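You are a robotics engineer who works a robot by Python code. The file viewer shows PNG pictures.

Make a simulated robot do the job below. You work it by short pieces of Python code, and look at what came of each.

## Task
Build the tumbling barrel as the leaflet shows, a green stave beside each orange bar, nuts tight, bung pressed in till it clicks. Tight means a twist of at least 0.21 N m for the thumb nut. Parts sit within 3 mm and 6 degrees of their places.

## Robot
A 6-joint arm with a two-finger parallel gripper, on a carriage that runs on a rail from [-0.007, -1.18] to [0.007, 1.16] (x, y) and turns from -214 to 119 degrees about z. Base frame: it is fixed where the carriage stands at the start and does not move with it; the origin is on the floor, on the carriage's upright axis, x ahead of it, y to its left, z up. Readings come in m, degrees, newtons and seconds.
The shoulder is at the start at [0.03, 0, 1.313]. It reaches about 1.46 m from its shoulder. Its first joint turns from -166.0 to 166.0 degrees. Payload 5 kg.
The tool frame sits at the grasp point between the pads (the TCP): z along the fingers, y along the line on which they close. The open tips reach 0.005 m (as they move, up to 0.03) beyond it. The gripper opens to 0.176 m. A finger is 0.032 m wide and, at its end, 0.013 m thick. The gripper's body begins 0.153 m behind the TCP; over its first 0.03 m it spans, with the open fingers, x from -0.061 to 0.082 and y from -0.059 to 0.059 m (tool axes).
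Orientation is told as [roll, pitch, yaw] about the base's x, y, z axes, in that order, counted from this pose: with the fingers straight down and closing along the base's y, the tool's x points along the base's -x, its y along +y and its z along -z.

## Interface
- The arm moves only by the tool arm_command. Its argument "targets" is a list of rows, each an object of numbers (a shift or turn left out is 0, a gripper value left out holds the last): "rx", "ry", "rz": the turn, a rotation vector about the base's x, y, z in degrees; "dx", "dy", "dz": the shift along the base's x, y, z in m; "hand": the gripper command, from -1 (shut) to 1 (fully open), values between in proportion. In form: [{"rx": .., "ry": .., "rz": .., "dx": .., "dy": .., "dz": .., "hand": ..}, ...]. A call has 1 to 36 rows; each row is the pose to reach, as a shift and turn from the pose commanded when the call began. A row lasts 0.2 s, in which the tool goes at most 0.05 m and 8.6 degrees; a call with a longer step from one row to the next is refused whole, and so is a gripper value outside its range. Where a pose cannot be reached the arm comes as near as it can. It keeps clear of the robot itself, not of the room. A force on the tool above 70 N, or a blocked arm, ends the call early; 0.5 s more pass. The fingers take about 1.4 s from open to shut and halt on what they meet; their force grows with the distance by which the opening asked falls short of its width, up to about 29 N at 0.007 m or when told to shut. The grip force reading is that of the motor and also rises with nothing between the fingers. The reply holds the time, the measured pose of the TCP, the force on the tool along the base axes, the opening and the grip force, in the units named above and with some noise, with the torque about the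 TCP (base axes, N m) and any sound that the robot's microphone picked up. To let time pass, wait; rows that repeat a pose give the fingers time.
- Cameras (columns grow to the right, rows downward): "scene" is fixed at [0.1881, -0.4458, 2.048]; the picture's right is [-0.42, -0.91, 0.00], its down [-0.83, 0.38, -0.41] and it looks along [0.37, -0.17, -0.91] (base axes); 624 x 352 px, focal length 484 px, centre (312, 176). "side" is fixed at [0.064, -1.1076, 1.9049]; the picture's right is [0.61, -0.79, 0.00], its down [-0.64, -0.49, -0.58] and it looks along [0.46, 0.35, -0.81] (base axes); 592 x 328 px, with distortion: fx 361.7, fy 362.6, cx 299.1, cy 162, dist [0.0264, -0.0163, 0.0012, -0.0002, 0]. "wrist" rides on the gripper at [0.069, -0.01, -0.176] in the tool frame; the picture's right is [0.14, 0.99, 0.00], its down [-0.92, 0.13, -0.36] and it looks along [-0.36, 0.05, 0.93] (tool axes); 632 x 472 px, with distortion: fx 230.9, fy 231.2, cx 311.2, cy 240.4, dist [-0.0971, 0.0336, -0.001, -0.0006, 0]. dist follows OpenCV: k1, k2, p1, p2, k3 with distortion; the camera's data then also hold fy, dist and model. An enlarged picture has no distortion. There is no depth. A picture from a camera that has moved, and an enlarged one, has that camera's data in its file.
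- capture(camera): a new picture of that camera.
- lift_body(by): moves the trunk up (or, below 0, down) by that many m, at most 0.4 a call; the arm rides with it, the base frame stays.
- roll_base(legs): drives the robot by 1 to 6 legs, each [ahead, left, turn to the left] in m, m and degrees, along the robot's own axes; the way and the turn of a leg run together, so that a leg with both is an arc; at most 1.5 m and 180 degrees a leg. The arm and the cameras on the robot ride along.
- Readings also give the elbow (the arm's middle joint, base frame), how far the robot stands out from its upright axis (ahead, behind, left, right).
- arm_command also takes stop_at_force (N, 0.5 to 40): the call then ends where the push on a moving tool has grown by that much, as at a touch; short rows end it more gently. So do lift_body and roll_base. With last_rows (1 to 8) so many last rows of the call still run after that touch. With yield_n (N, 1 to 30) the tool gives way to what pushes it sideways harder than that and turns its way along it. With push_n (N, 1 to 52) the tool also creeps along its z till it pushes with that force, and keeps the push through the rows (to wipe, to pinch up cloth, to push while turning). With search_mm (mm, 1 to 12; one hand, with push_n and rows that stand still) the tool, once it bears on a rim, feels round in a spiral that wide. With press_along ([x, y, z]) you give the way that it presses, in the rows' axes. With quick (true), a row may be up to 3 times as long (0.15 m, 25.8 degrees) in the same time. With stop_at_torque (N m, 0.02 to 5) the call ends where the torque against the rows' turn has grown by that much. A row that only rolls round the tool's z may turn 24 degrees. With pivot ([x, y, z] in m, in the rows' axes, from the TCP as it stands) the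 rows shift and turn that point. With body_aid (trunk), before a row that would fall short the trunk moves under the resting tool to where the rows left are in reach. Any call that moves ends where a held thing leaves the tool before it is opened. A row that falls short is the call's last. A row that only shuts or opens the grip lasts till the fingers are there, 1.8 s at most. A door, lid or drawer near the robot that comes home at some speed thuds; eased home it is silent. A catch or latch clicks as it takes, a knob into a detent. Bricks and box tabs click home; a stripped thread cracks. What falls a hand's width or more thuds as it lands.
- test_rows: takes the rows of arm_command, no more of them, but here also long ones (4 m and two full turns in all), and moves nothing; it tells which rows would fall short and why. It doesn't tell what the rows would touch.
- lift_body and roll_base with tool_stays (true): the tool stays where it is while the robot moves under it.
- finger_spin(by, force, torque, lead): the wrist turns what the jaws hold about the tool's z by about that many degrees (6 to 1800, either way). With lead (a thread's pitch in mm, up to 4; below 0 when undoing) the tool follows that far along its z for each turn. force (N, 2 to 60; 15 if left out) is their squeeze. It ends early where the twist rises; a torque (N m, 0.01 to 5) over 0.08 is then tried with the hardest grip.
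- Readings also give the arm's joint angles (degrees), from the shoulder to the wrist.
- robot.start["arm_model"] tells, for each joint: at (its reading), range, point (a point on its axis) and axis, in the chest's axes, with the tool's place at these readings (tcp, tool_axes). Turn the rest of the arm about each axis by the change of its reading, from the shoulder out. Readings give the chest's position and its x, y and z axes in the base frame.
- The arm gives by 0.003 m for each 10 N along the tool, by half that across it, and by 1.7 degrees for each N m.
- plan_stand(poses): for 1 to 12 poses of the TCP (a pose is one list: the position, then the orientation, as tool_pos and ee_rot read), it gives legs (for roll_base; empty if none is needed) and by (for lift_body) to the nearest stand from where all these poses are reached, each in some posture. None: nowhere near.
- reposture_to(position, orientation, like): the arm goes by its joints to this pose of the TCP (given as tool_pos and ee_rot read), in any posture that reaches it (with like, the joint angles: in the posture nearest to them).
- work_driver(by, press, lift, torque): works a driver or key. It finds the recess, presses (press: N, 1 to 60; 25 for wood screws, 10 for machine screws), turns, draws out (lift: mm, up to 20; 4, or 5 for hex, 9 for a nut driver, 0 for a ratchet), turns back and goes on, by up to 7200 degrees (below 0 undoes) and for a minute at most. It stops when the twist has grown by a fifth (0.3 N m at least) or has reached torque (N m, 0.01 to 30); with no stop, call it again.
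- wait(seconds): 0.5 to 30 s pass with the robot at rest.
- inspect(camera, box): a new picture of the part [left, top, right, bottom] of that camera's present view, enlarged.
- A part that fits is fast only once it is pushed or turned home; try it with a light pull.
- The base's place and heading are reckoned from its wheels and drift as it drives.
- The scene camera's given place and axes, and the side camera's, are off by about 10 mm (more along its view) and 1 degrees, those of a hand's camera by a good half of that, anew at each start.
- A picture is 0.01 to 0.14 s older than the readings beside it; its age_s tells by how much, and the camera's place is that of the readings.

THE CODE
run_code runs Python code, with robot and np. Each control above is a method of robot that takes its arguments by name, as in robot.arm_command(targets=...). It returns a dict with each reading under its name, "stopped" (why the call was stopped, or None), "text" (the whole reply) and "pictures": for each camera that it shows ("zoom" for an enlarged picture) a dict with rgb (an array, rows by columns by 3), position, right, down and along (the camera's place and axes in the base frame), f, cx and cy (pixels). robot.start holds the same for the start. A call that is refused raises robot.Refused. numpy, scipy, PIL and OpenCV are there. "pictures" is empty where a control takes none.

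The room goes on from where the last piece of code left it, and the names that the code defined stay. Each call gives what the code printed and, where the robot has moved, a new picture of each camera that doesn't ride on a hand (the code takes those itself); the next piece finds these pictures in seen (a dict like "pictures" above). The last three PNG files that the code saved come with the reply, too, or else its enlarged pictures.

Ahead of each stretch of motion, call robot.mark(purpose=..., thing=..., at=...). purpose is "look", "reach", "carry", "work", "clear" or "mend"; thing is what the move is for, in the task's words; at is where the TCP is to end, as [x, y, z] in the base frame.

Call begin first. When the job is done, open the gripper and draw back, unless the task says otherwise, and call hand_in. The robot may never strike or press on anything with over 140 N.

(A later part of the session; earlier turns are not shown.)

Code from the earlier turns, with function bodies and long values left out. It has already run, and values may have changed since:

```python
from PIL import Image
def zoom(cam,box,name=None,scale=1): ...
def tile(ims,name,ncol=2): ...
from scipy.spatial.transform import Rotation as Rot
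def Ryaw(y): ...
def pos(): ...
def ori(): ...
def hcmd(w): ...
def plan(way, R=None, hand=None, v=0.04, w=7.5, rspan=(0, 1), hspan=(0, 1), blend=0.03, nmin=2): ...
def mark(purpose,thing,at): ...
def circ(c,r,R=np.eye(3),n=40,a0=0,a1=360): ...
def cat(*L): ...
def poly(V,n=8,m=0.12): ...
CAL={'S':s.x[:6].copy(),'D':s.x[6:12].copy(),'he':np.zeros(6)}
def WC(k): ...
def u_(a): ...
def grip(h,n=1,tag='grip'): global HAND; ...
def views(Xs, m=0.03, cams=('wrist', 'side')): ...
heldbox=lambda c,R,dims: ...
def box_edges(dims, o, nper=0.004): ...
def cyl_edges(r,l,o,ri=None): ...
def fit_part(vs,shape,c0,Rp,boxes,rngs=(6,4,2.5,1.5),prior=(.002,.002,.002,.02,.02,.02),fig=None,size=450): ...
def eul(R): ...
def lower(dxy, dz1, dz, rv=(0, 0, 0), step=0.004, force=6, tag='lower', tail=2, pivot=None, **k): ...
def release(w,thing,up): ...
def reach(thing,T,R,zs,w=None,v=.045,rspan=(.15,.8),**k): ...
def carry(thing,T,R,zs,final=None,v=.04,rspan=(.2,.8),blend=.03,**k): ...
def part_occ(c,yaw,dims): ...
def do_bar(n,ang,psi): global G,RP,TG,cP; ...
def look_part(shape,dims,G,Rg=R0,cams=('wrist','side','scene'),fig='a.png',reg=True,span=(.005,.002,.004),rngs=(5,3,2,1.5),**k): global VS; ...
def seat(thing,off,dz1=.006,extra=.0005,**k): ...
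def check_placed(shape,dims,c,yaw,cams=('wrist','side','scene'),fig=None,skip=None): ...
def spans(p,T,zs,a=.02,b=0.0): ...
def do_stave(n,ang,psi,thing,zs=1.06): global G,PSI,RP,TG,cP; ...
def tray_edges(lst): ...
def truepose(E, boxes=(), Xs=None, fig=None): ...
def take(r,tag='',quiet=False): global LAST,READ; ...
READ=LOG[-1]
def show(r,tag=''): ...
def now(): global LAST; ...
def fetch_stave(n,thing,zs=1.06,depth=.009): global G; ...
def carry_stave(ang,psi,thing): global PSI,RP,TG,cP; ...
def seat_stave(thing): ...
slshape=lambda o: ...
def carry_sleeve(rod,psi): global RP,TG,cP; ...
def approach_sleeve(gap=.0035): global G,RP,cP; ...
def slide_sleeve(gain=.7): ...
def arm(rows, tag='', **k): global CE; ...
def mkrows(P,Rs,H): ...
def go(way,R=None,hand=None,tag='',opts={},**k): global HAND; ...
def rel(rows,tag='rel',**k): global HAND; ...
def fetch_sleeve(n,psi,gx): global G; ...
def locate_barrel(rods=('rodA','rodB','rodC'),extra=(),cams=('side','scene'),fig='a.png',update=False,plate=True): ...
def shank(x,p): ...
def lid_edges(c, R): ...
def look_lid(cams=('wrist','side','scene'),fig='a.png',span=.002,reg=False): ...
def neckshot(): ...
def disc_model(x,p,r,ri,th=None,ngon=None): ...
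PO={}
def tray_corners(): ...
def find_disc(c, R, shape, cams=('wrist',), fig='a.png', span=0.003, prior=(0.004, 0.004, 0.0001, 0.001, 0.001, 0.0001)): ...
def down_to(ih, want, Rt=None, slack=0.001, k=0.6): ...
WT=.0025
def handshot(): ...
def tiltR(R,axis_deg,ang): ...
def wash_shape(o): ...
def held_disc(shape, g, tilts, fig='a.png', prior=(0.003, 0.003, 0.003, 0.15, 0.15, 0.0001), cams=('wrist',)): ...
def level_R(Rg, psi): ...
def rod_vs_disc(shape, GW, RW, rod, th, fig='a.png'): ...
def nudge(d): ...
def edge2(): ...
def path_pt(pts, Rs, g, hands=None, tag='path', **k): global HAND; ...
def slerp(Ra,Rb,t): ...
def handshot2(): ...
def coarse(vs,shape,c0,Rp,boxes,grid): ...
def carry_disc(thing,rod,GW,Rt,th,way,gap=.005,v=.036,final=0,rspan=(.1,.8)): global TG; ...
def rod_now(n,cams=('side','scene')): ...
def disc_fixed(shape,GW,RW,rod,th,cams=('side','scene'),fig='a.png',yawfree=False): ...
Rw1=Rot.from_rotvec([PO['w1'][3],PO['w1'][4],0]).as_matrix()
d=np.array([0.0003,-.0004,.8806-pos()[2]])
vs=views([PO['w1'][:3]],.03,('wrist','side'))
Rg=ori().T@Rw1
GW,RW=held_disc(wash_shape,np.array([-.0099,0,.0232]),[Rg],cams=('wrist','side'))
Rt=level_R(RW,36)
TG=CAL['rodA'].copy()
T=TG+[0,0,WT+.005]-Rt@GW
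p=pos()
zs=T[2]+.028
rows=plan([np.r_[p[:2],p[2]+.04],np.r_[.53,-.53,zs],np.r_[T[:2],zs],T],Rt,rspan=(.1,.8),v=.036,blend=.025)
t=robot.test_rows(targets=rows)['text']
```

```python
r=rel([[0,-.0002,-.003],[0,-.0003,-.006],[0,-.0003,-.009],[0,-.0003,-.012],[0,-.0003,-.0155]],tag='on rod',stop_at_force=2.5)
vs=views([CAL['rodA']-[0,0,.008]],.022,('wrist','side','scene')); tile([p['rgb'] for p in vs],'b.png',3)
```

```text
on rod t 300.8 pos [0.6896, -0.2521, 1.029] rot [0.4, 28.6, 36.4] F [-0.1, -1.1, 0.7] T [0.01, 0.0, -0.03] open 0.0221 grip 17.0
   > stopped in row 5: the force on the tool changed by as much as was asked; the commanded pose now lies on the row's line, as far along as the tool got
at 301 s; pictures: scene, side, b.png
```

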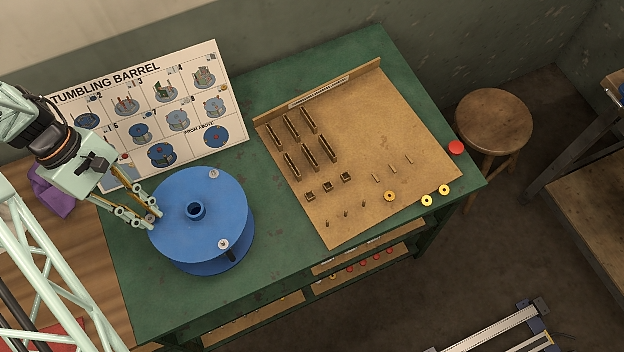

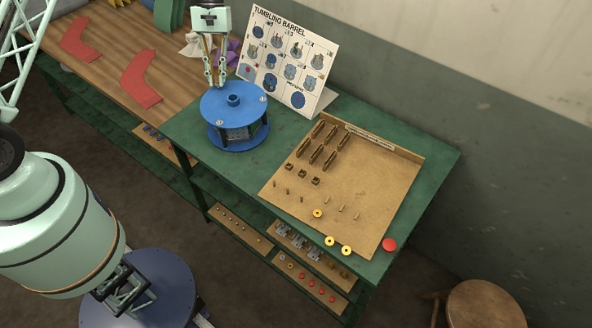

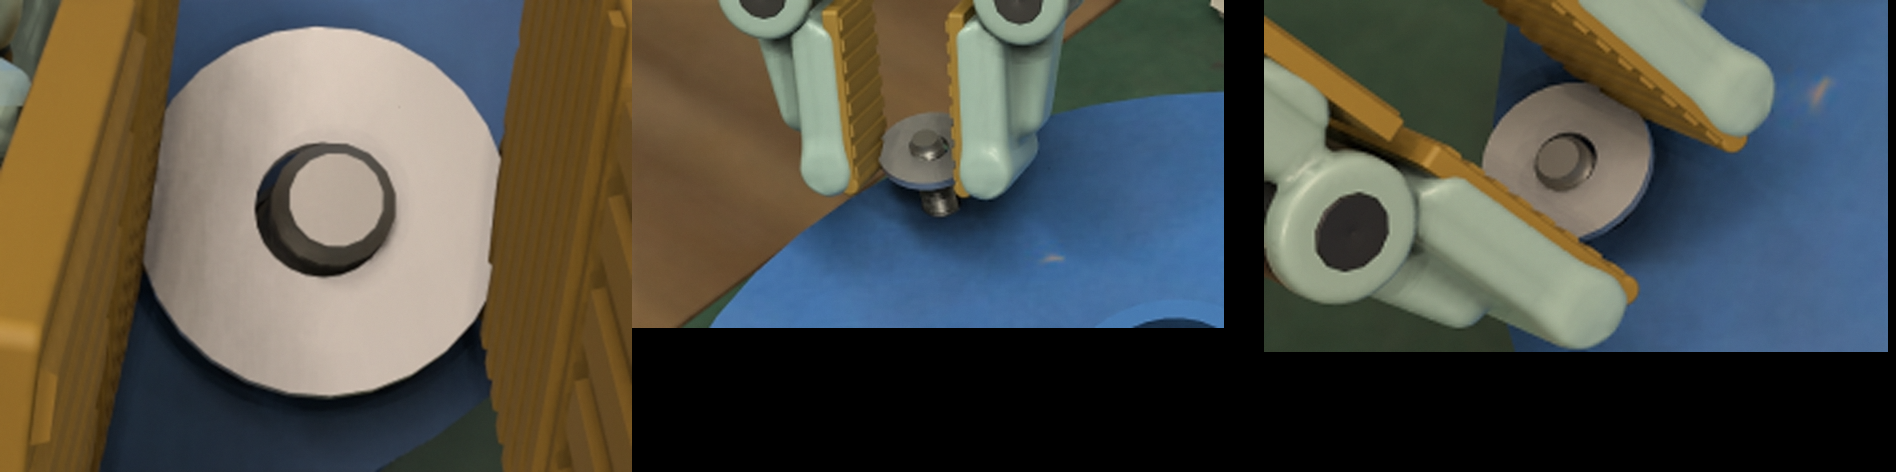

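```python
r=rel([[-.0001,.0002,-.002],[-.0001,.0003,-.004],[-.0001,.0003,-.0052]],tag='lower',stop_at_force=5)
if pos()[2]<1.027:
    mark('clear','washer',pos()+[0,0,.06]); grip(hcmd(.034),tag='open'); now(); CE=pos().copy()
vs=views([CAL['rodA']-[0,0,.012]],.022,('wrist','side','scene')); tile([p['rgb'] for p in vs],'b.png',3)
```

```text
lower t 301.7 pos [0.6896, -0.2516, 1.0243] rot [0.4, 28.7, 36.4] F [-0.1, -1.1, -1.0] T [0.02, -0.01, -0.04] open 0.0221 grip 17.4
   err [-0.7 -0.3 -0.4]
open t 302.5 pos [0.6897, -0.2517, 1.0241] rot [0.4, 28.6, 36.4] F [-0.7, 0.1, 0.8] T [-0.01, -0.01, 0.03] open 0.0336 grip 0.0
   > mean force: [-0.2, -0.07, -0.07]
at 303 s; pictures: scene, side, b.png
```

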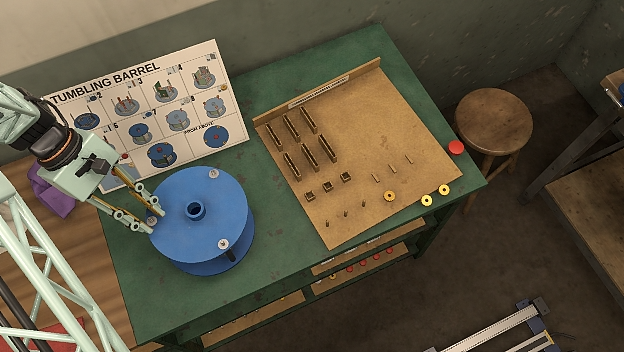

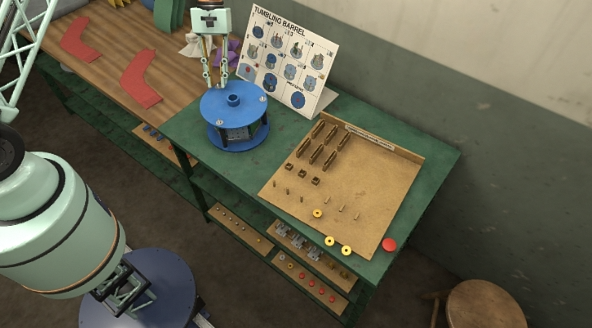

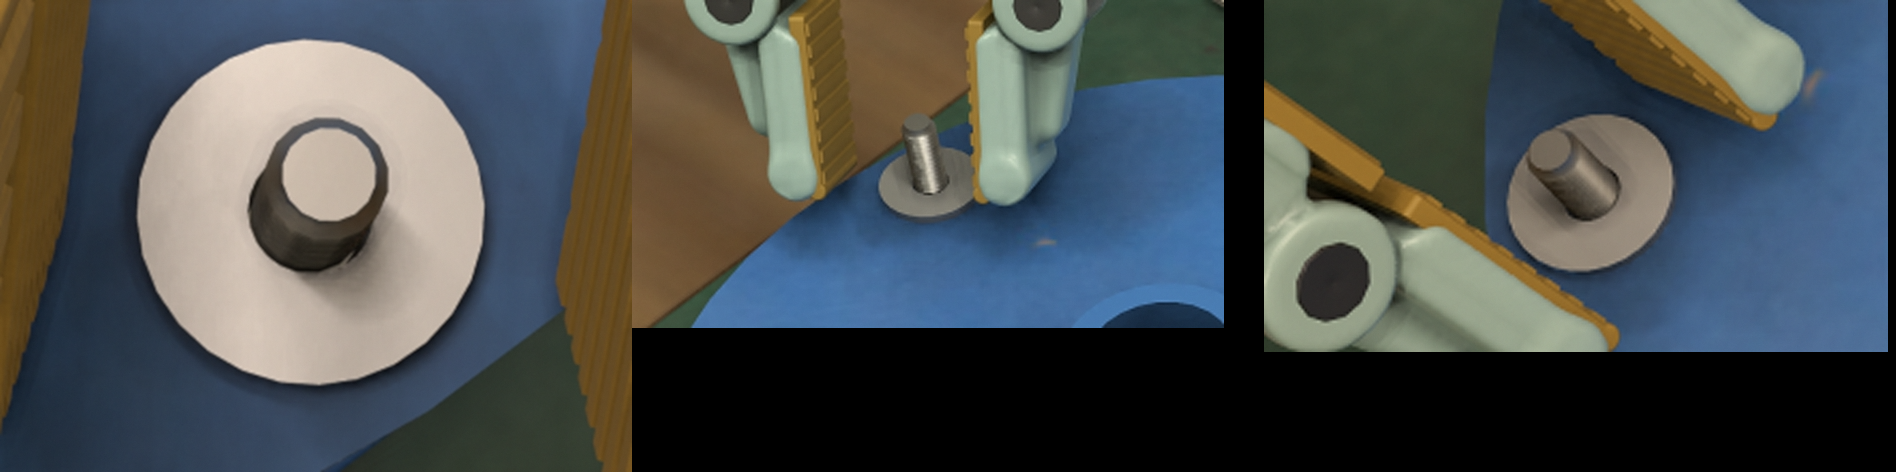

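```python
ims=[]
for n in ('nut1','nut2','nut3'):
    print(n,PO[n])
for cam in ('scene','side'):
    for n in ('nut1','nut2','nut3'):
        v=views([np.array(PO[n][:3])-[0,0,.005]],.022,(cam,))[0]; ims.append(v['rgb'])
tile(ims,'a.png',3)
z=zoom('scene',[130,105,240,180]); Image.fromarray(z['rgb']).save('b.png')
z=zoom('side',[245,50,325,110]); Image.fromarray(z['rgb']).save('c.png')
```

```text
nut1 [ 0.5405 -0.8171  0.8745 -0.0104 -0.0041  4.6941  0.0146]
nut2 [ 0.4885 -0.9006  0.8665 -0.0014 -0.2485 -8.3833  0.0147]
nut3 [ 0.4945 -0.9575  0.8666 -0.018  -0.3     6.9575  0.0147]
at 303 s; pictures: a.png, b.png, c.png
```

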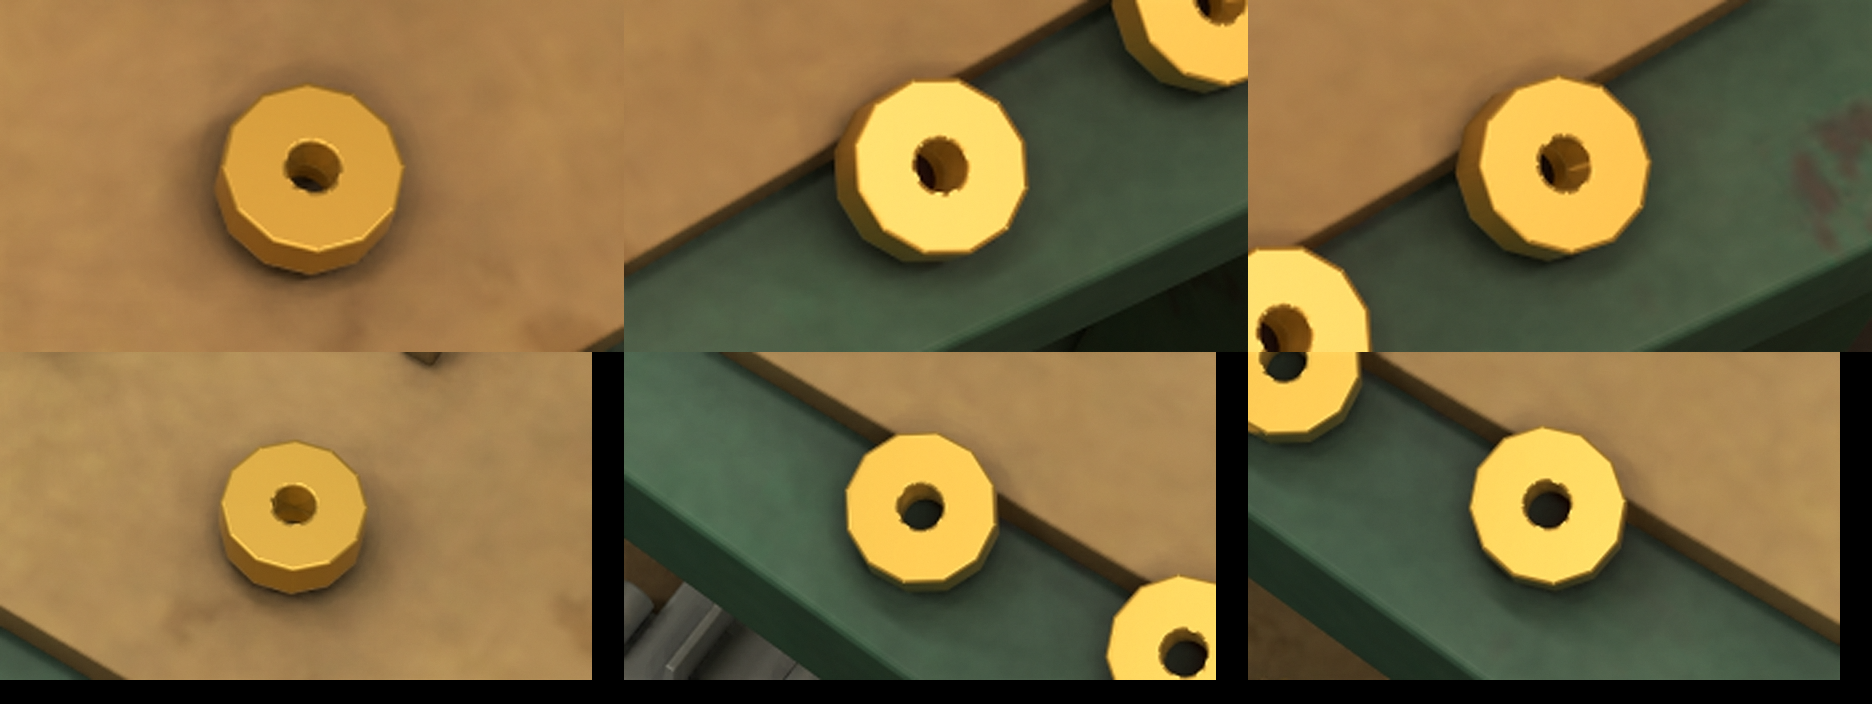

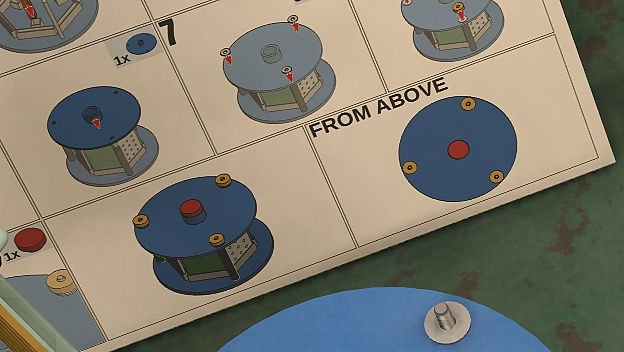

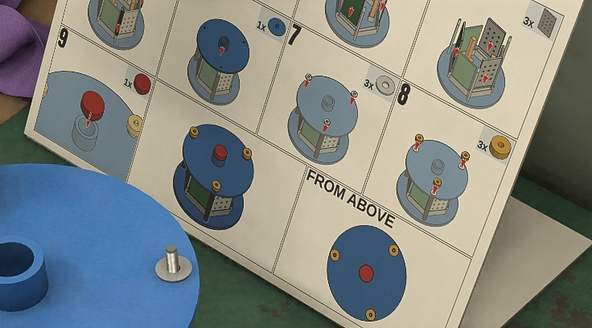

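```python
NH=.0148
def nut_shape(o): return cat(poly(np.array([.0147*u_(30*k) for k in range(12)]),3,.25),circ([0,0,0],.0042,n=16))
def nut_R(n): return Rot.from_rotvec([PO[n][3],PO[n][4],0]).as_matrix()@Rot.from_euler('z',PO[n][5],degrees=True).as_matrix()
print([k for k in CAL])
Rn=nut_R('nut1'); c=np.array(PO['nut1'][:3]); Rt=Ryaw(49.7); WANT=np.array([0,0,.0176]); T=c-Rt@WANT; p=pos()
way=[p+[0,0,.055],np.r_[T[:2]+[.03,.2],1.07],T+[0,0,.10],T+[0,0,.028]]
rows=plan(way,Rt,hcmd(.042),v=.045,rspan=(.1,.7),blend=.04); t=robot.test_rows(targets=rows)['text']; print(len(rows),t)
if 'every row' in t:
    mark('reach','thumb nut',T)
    go(way,Rt,hcmd(.042),v=.045,rspan=(.1,.7),blend=.04)
    ih,RR=find_disc(c,Rn,nut_shape,prior=(.004,.004,.002,.02,.02,.05))
    print(np.degrees(Rot.from_matrix(ori().T@RR).as_euler('xyz')))
```

```text
['S', 'D', 'he', 'fcap1', 'fcap2', 'ftip', 'ftop', 'rodA', 'rodB', 'rodC', 'sl1', 'sl2', 'sl3', 'bar1', 'bar2', 'bar3', 'lh1', 'lh2', 'lh3', 'neck', 'w2', 'w3', 'g1', 'g2', 'g3', 'y1', 'y2', 'y3', 'peW1', 'peW2', 'peW3', 'kA', 'kB', 'kC', 'peW4']
19 every row is in reach
go(19) t 306.7 pos [0.541, -0.8155, 0.9187] rot [0.3, -0.4, 50.1] F [-1.3, -0.3, -0.3] T [0.04, -0.01, -0.01] open 0.0412 grip 0.0
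   err [ 0.9  2.3 -1.4]
seen at [ 0.5414 -0.8155  0.8748] map [ 0.5405 -0.8171  0.8745] in tool [ 0.0014 -0.0009  0.0439] [(0.54, 0.39)]
[ 177.5506    0.2215 -134.7772]
at 307 s; pictures: scene, side, a.png
```

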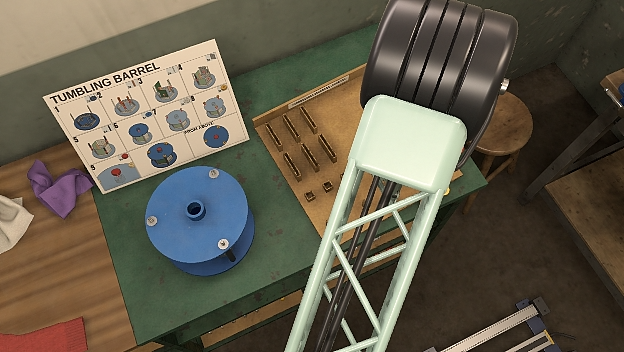

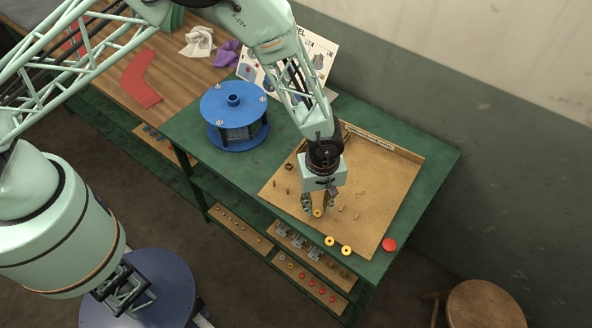

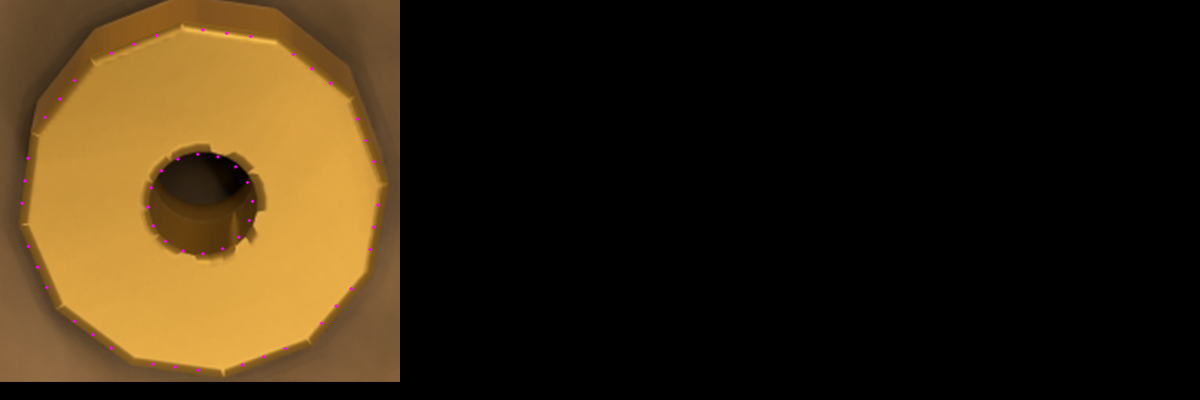

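```python
def nut_shape(o): return cat(poly(np.array([.0149*u_(30*k) for k in range(12)]),3,.25),circ([0,0,0],.0046,n=16))
down_to(ih,WANT,Rt,slack=.0003,k=.5)
ih,RR=find_disc(c,Rn,nut_shape,prior=(.004,.004,.002,.02,.02,.05))
vs=views([c],.03,('wrist','side')); tile([p['rgb'] for p in vs],'b.png',2)
```

```text
down t 307.9 pos [0.5414, -0.8176, 0.8938] rot [0.2, -0.4, 50.1] F [1.6, 0.3, 0.8] T [0.01, -0.01, 0.0] open 0.0412 grip 0.0
   err [0.4 0.3 1. ]
seen at [ 0.5408 -0.8164  0.8728] map [ 0.5405 -0.8171  0.8745] in tool [ 0.0005 -0.0001  0.0217] [(0.56, 0.35)]
at 308 s; pictures: scene, side, a.png, b.png
```

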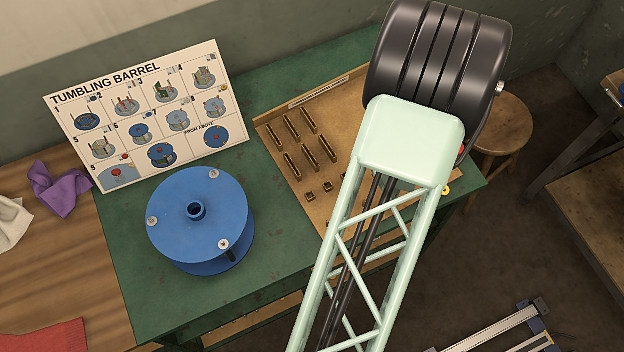

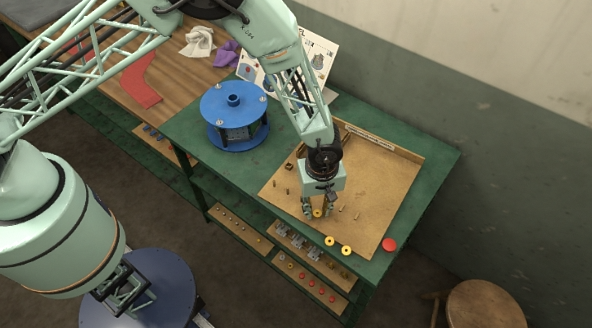

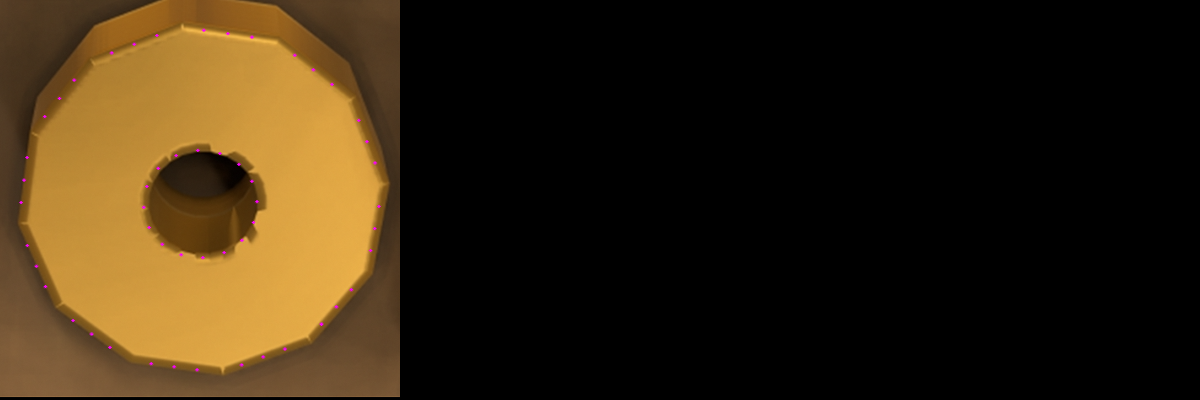

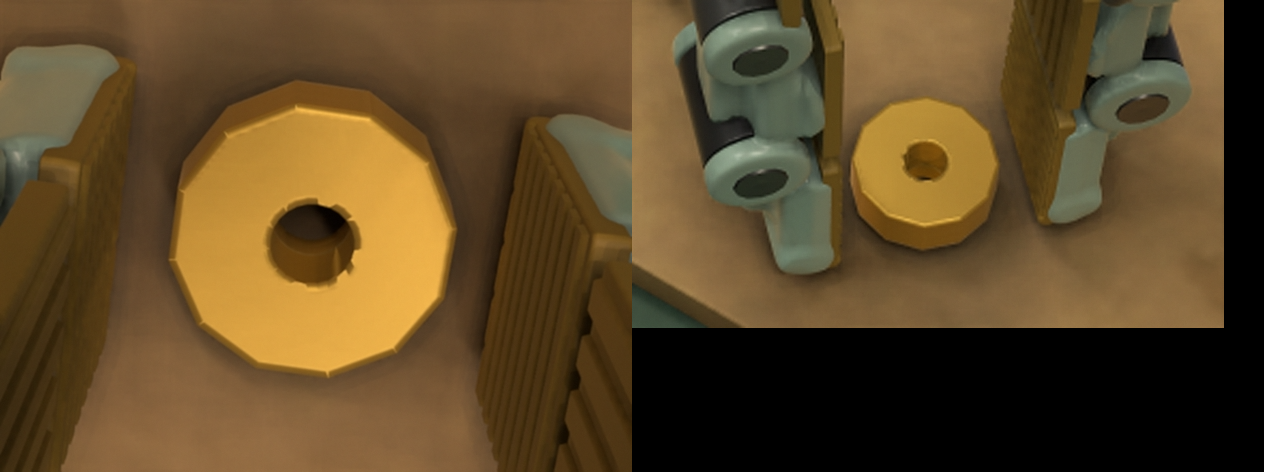

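```python
d=ori()@np.array([.001,0,.0013]); mark('reach','thumb nut',pos()+d)
rel([d*.7,d,np.r_[d,hcmd(.033)]],tag='settle'); grip(hcmd(.021))
ih,RR=find_disc(c,Rn,nut_shape,prior=(.004,.004,.0001,.02,.02,.05))
if READ['opening']>.025:
    mark('carry','thumb nut',pos()+[0,0,.025])
    rel([[0,0,.002],[0,0,.006],[0,0,.011],[0,0,.017],[0,0,.025]],tag='lift')
    GW,RW=held_disc(nut_shape,ih,[ori().T@RR],cams=('wrist','side'),prior=(.003,.003,.003,.05,.05,.05))
```

```text
settle t 308.7 pos [0.5401, -0.819, 0.8931] rot [0.1, -0.5, 49.7] F [0.4, 0.3, 0.2] T [0.01, 0.0, -0.02] open 0.0333 grip 0.1
   err [ 0.1 -0.9  1.1]
grip t 309.5 pos [0.5401, -0.8189, 0.893] rot [0.1, -0.5, 49.7] F [-0.6, -0.9, 0.4] T [-0.02, -0.01, 0.01] open 0.03 grip 28.5
   > mean force: [0.08, 0.38, 1.5]
seen at [ 0.5408 -0.8169  0.8745] map [ 0.5405 -0.8171  0.8745] in tool [-0.001   0.0008  0.0189] [(0.43, 0.8)]
lift t 310.9 pos [0.5407, -0.8187, 0.9161] rot [0.1, -0.5, 49.7] F [0.0, 0.2, -0.1] T [0.02, 0.02, -0.01] open 0.03 grip 28.5
   err [ 0.6 -0.  -0.9]
held at [-0.0007  0.0004  0.0191] normal in tool [-0.0355 -0.006  -0.9994] world [ 0.5413 -0.8167  0.8981] tilt [1.4907 1.1815] [(0.33, 1.19), (0.71, 0.42)]
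at 311 s; pictures: scene, side, a.png
```

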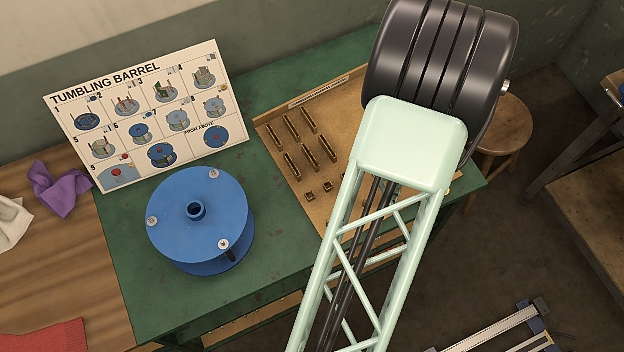

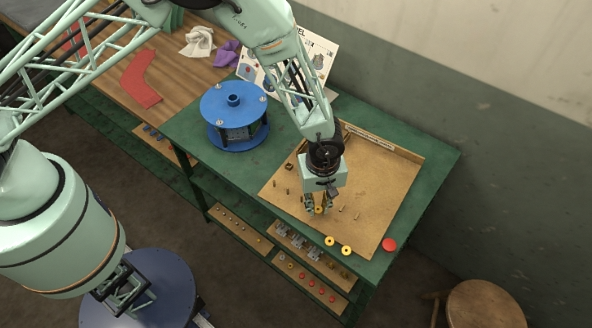

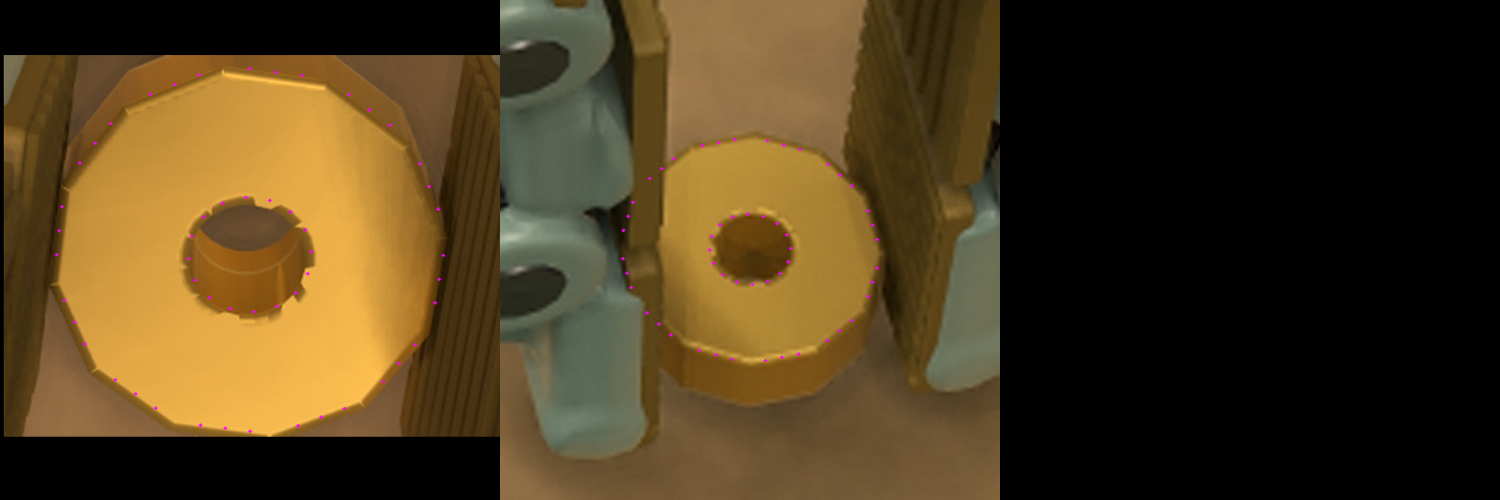

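```python
GW=np.array([-.0009,0.0001,.0191]); RW=ori().T@Rot.from_euler('z',PO['nut1'][5],degrees=True).as_matrix()
Rt=Ryaw(49.7)
carry_disc('thumb nut','rodB',GW,Rt,NH,[(.60,-.68)],gap=.005,final=.002)
foot,Rf=disc_fixed(nut_shape,GW,RW,'rodB',NH,yawfree=True)
vs=views([CAL['rodB']+[0,0,.005]],.03,('wrist','side','scene')); tile([p['rgb'] for p in vs],'b.png',3); print(READ['text'])
```

```text
go(18) t 315.0 pos [0.7385, -0.4268, 1.0474] rot [0.2, -0.3, 50.0] F [-0.3, 1.0, -0.4] T [-0.03, -0.05, -0.02] open 0.03 grip 28.0
   err [0.3 0.4 1.2]
at [ 0.7388 -0.4266  1.0475] want [ 0.7385 -0.427   1.0463]
disc top [ 0.7401 -0.427   1.0282] pred [ 0.7393 -0.4259  1.0284] tilt [-0.7209 -0.5069] [(0.73, 0.22), (0.73, 0.58)] foot off [ 0.0013 -0.0006  0.0061]
t: 315.0
tool_pos: [0.7385, -0.4268, 1.0474]
ee_rot: [0.2, -0.3, 50.0]
force: [-0.3, 1.0, -0.4]
wrist_torque: [-0.03, -0.05, -0.02]
opening: 0.03
finger_force: 28.0
joint angles: [12.3, 41.2, 0.0, 110.2, 0.8, 28.5, -63.1]
elbow: [0.4772, -0.3725, 1.7727]
joints allow a turn about the tool's z of: [230.0, -110.0]
trunk travel left (down, up): [-0.28, 0.07]
robot x, y, heading: [-0.0018, -0.2768, 0.0]
stands out: [0.812, 0.247, 1.664, 1.137]
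chest position: [-0.0013, -0.273, 1.3132]
chest axes: [[1.0, -0.0022, 0.0001], [0.0022, 1.0, 0.0], [-0.0001, 0.0, 1.0]]
at 315 s; pictures: scene, side, a.png, b.png
```

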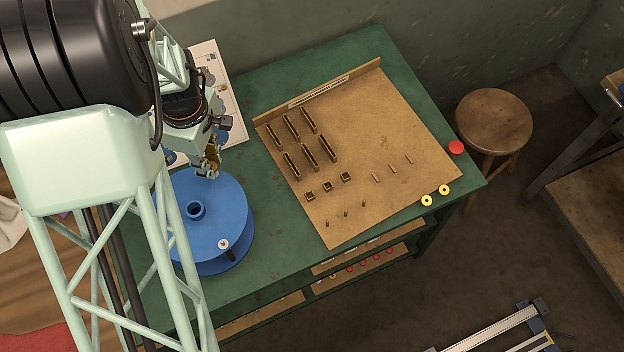

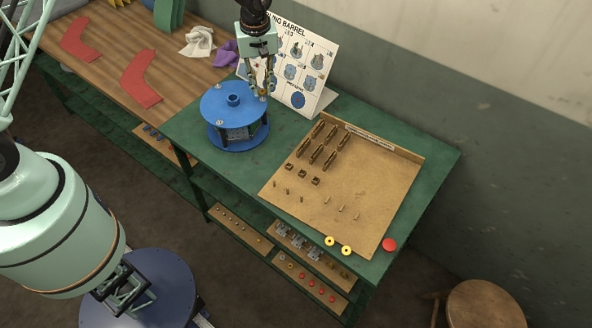

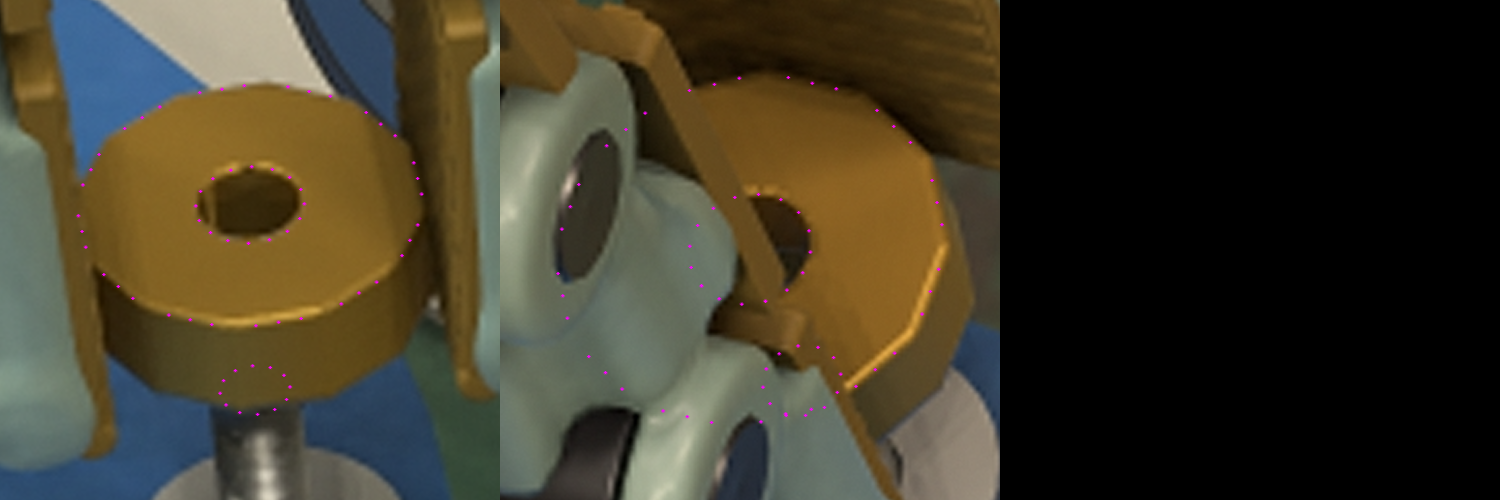

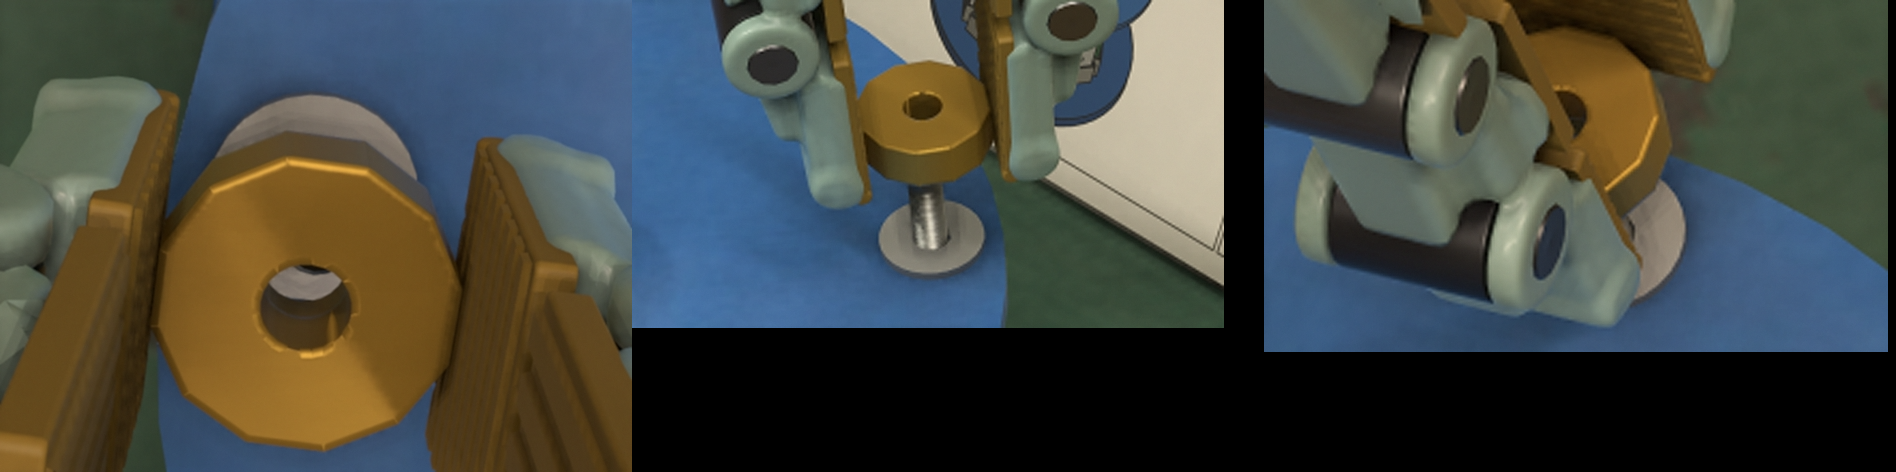

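```python
r=rel([[-.0007,.0006,-.002],[-.0007,.0006,-.004],[-.0007,.0006,-.006],[-.0007,.0006,-.008],[-.0007,.0006,-.010],[-.0007,.0006,-.012]],tag='on rod',stop_at_force=3)
foot,Rf=disc_fixed(nut_shape,GW,RW,'rodB',NH,yawfree=True)
vs=views([CAL['rodB']+[0,0,.005]],.03,('wrist','side','scene')); tile([p['rgb'] for p in vs],'b.png',3)
```

```text
on rod t 316.6 pos [0.7373, -0.426, 1.0335] rot [-0.3, -0.5, 50.0] F [-0.1, -0.2, -1.6] T [-0.01, 0.01, -0.03] open 0.03 grip 28.4
   err [-0.5  0.7 -1.1]
disc top [ 0.7389 -0.4255  1.0152] pred [ 0.738  -0.4249  1.0145] tilt [-1.0141 -0.3539] [(0.75, 0.25), (0.65, 0.62)] foot off [ 0.0001  0.0008 -0.007 ]
at 317 s; pictures: scene, side, a.png, b.png
```

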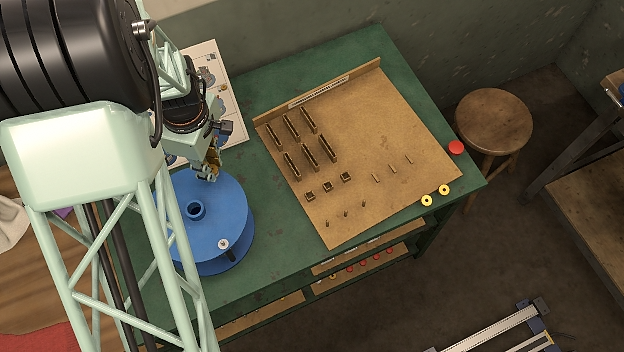

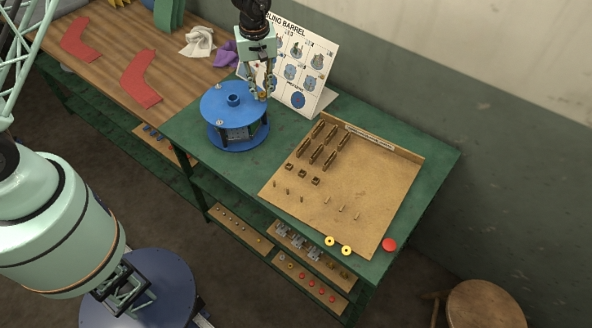

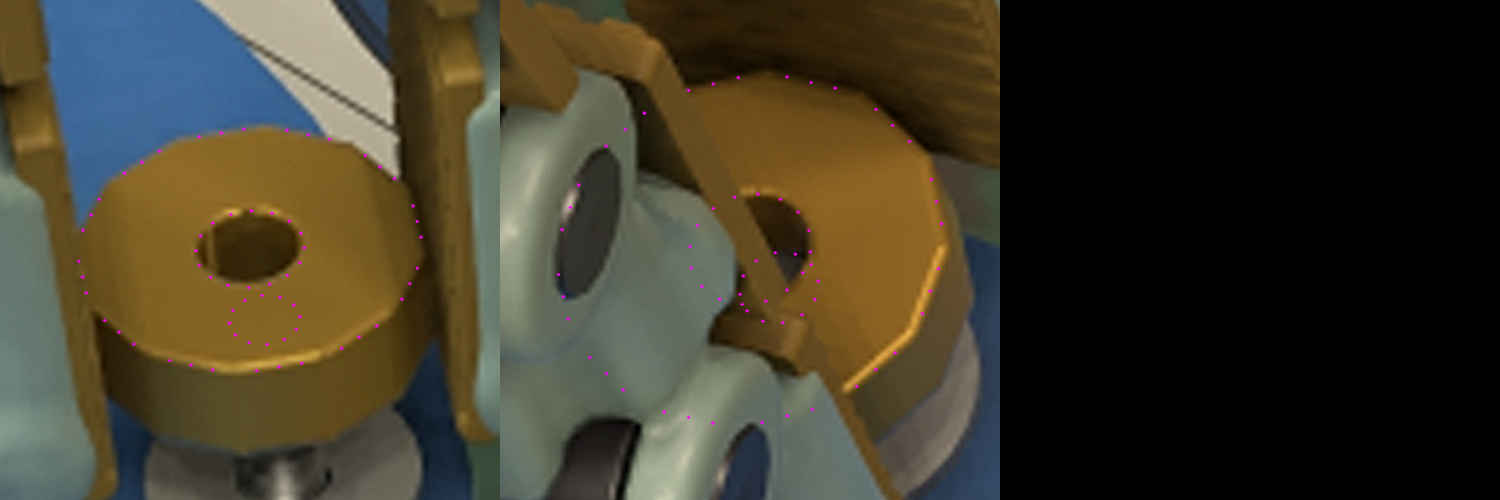

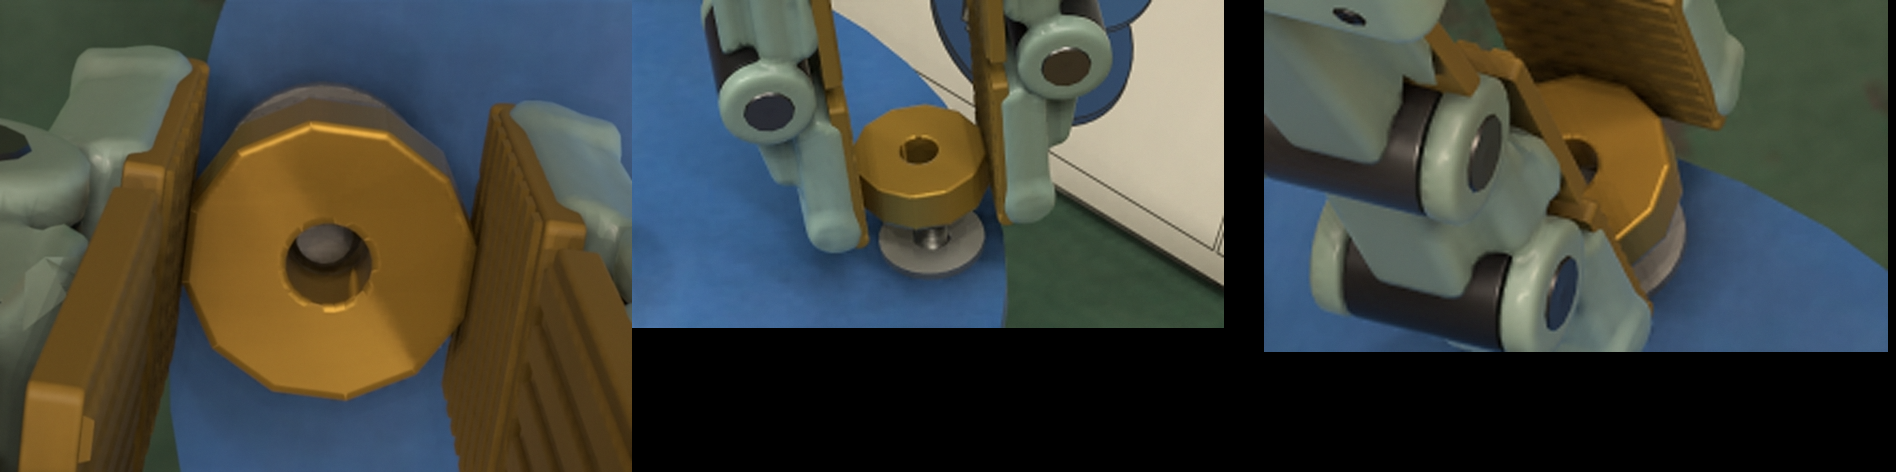

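```python
r=rel([[.0002,-.0003,-.002],[.0002,-.0003,-.004],[.0002,-.0003,-.006],[.0002,-.0003,-.008],[.0002,-.0003,-.010]],tag='on rod',stop_at_force=3)
foot,Rf=disc_fixed(nut_shape,GW,RW,'rodB',NH,yawfree=True)
vs=views([CAL['rodB']+[0,0,.0]],.03,('wrist','side','scene')); tile([p['rgb'] for p in vs],'b.png',3)
```

```text
on rod t 318.1 pos [0.7383, -0.4265, 1.0286] rot [-0.3, -0.5, 50.0] F [-0.3, -0.9, 0.0] T [0.03, 0.03, -0.04] open 0.03 grip 28.2
   > stopped in row 5: the force on the tool changed by as much as was asked; the commanded pose now lies on the row's line, as far along as the tool got
disc top [ 0.7391 -0.4262  1.0087] pred [ 0.7391 -0.4255  1.0091] tilt [-0.6358 -0.4425] [(0.65, 0.45), (0.62, 0.46)] foot off [ 0.0002  0.0002 -0.0134]
at 318 s; pictures: scene, side, a.png, b.png
```

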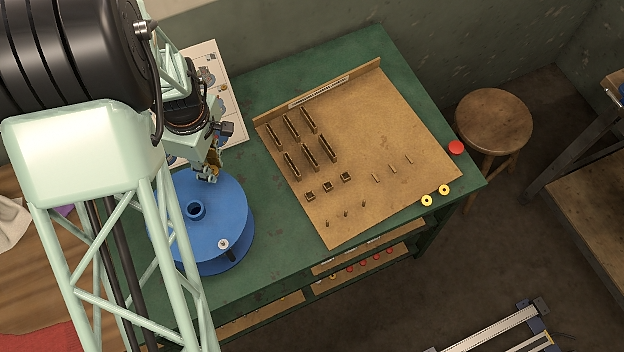

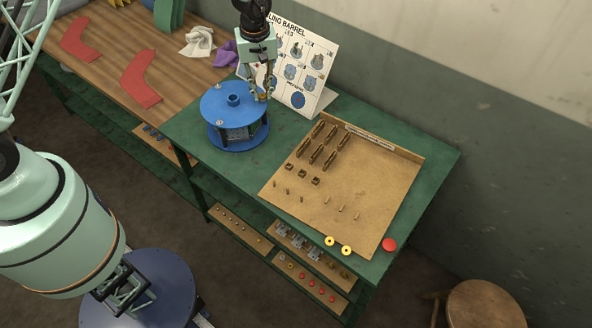

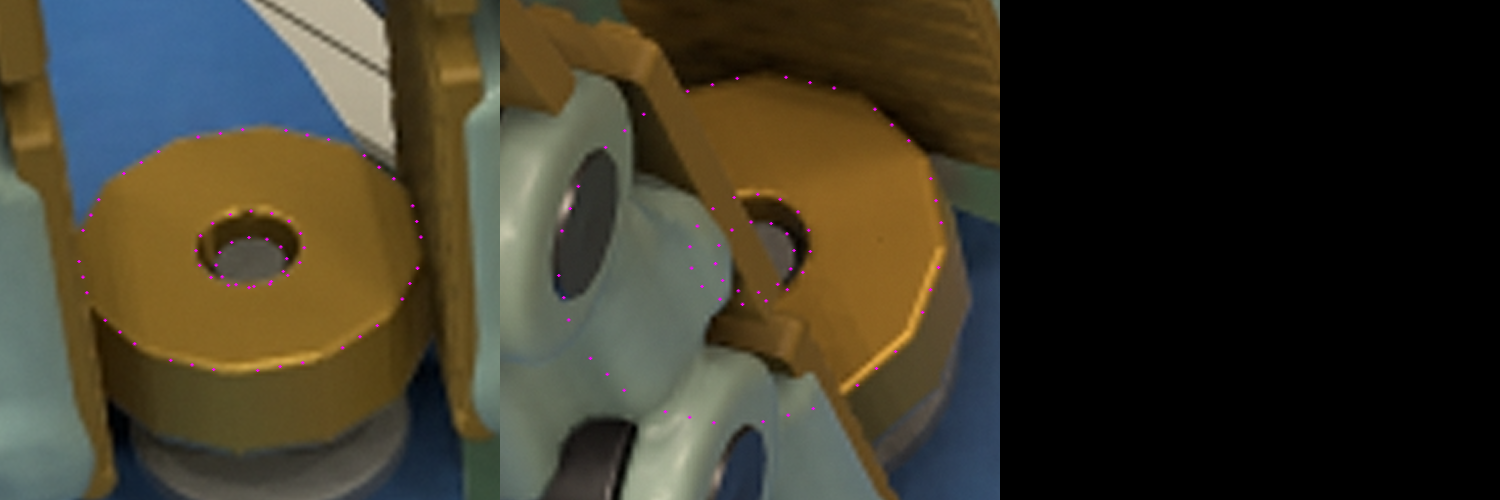

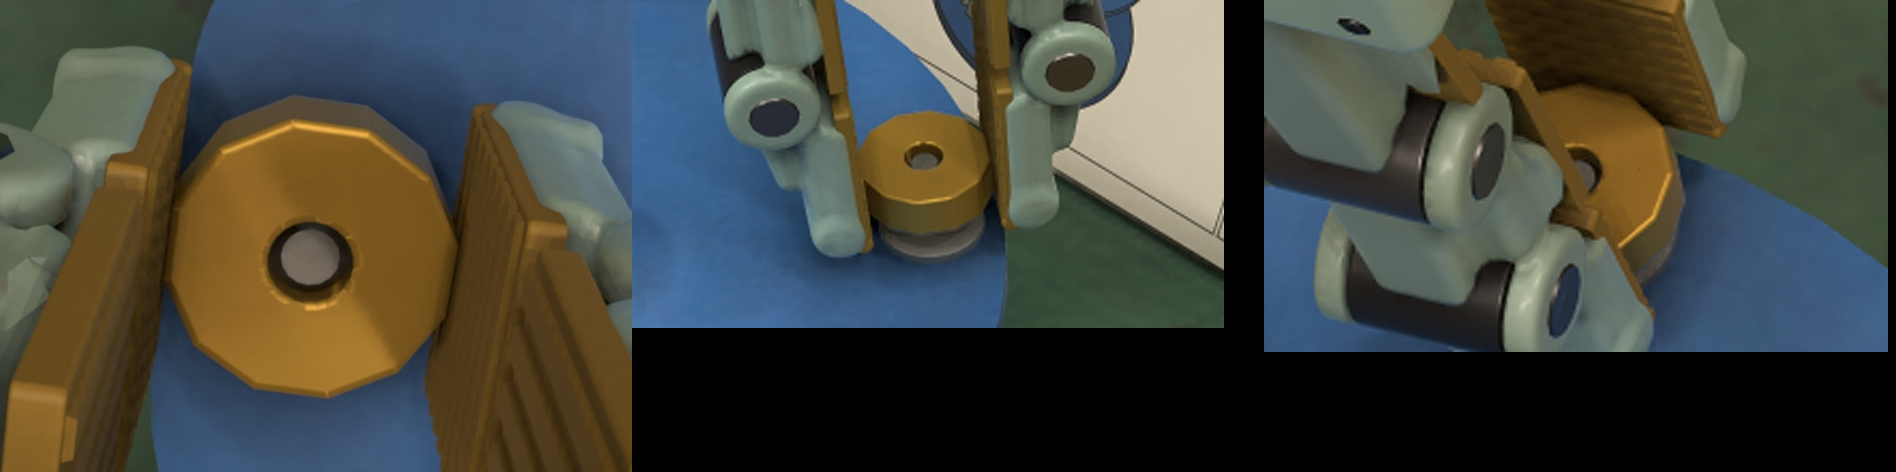

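```python
mark('work','thumb nut',pos()-[0,0,.004])
r=robot.finger_spin(by=1800,force=15,torque=.28,lead=1.25); take(r,'spin'); print(r['text']); now(); CE=pos().copy(); HAND=hcmd(READ['opening'])
vs=views([CAL['rodB']+[0,0,-.004]],.03,('wrist','side','scene')); tile([p['rgb'] for p in vs],'b.png',3)
for n in('rodA','rodC'): rod_now(n)
```

```text
spin t 377.1 pos [0.7381, -0.4256, 1.0243] rot [0.4, 0.3, -160.4] F [0.2, 0.9, -0.1] T [-0.04, 0.02, 0.01] open 0.0448 grip 0.1
   > mean force: [0.11, 0.0, -0.16]
   > fingers rolled: 1110.0
   > strokes: 7
t: 377.1
tool_pos: [0.7381, -0.4256, 1.0243]
ee_rot: [0.4, 0.3, -160.4]
force: [0.2, 0.9, -0.1]
mean force: [0.11, 0.0, -0.16]
wrist_torque: [-0.04, 0.02, 0.01]
opening: 0.0448
finger_force: 0.1
joint angles: [11.9, 42.9, 0.0, 110.8, -0.4, 25.8, 148.8]
elbow: [0.4944, -0.3736, 1.7603]
trunk travel left (down, up): [-0.28, 0.07]
robot x, y, heading: [-0.0018, -0.2768, 0.0]
stands out: [0.823, 0.247, 1.664, 1.137]
chest position: [-0.0012, -0.2731, 1.3131]
chest axes: [[1.0, -0.0022, 0.0], [0.0022, 1.0, 0.0], [0.0, 0.0, 1.0]]
fingers rolled: 1110.0
strokes: 7
rodA [-0.15  0.14] [(1.0, 0.29), (0.0, 9)]
rodC [-0.08 -0.04] [(1.0, 0.32), (1.0, 0.48)]
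at 377 s; pictures: scene, side, b.png
```

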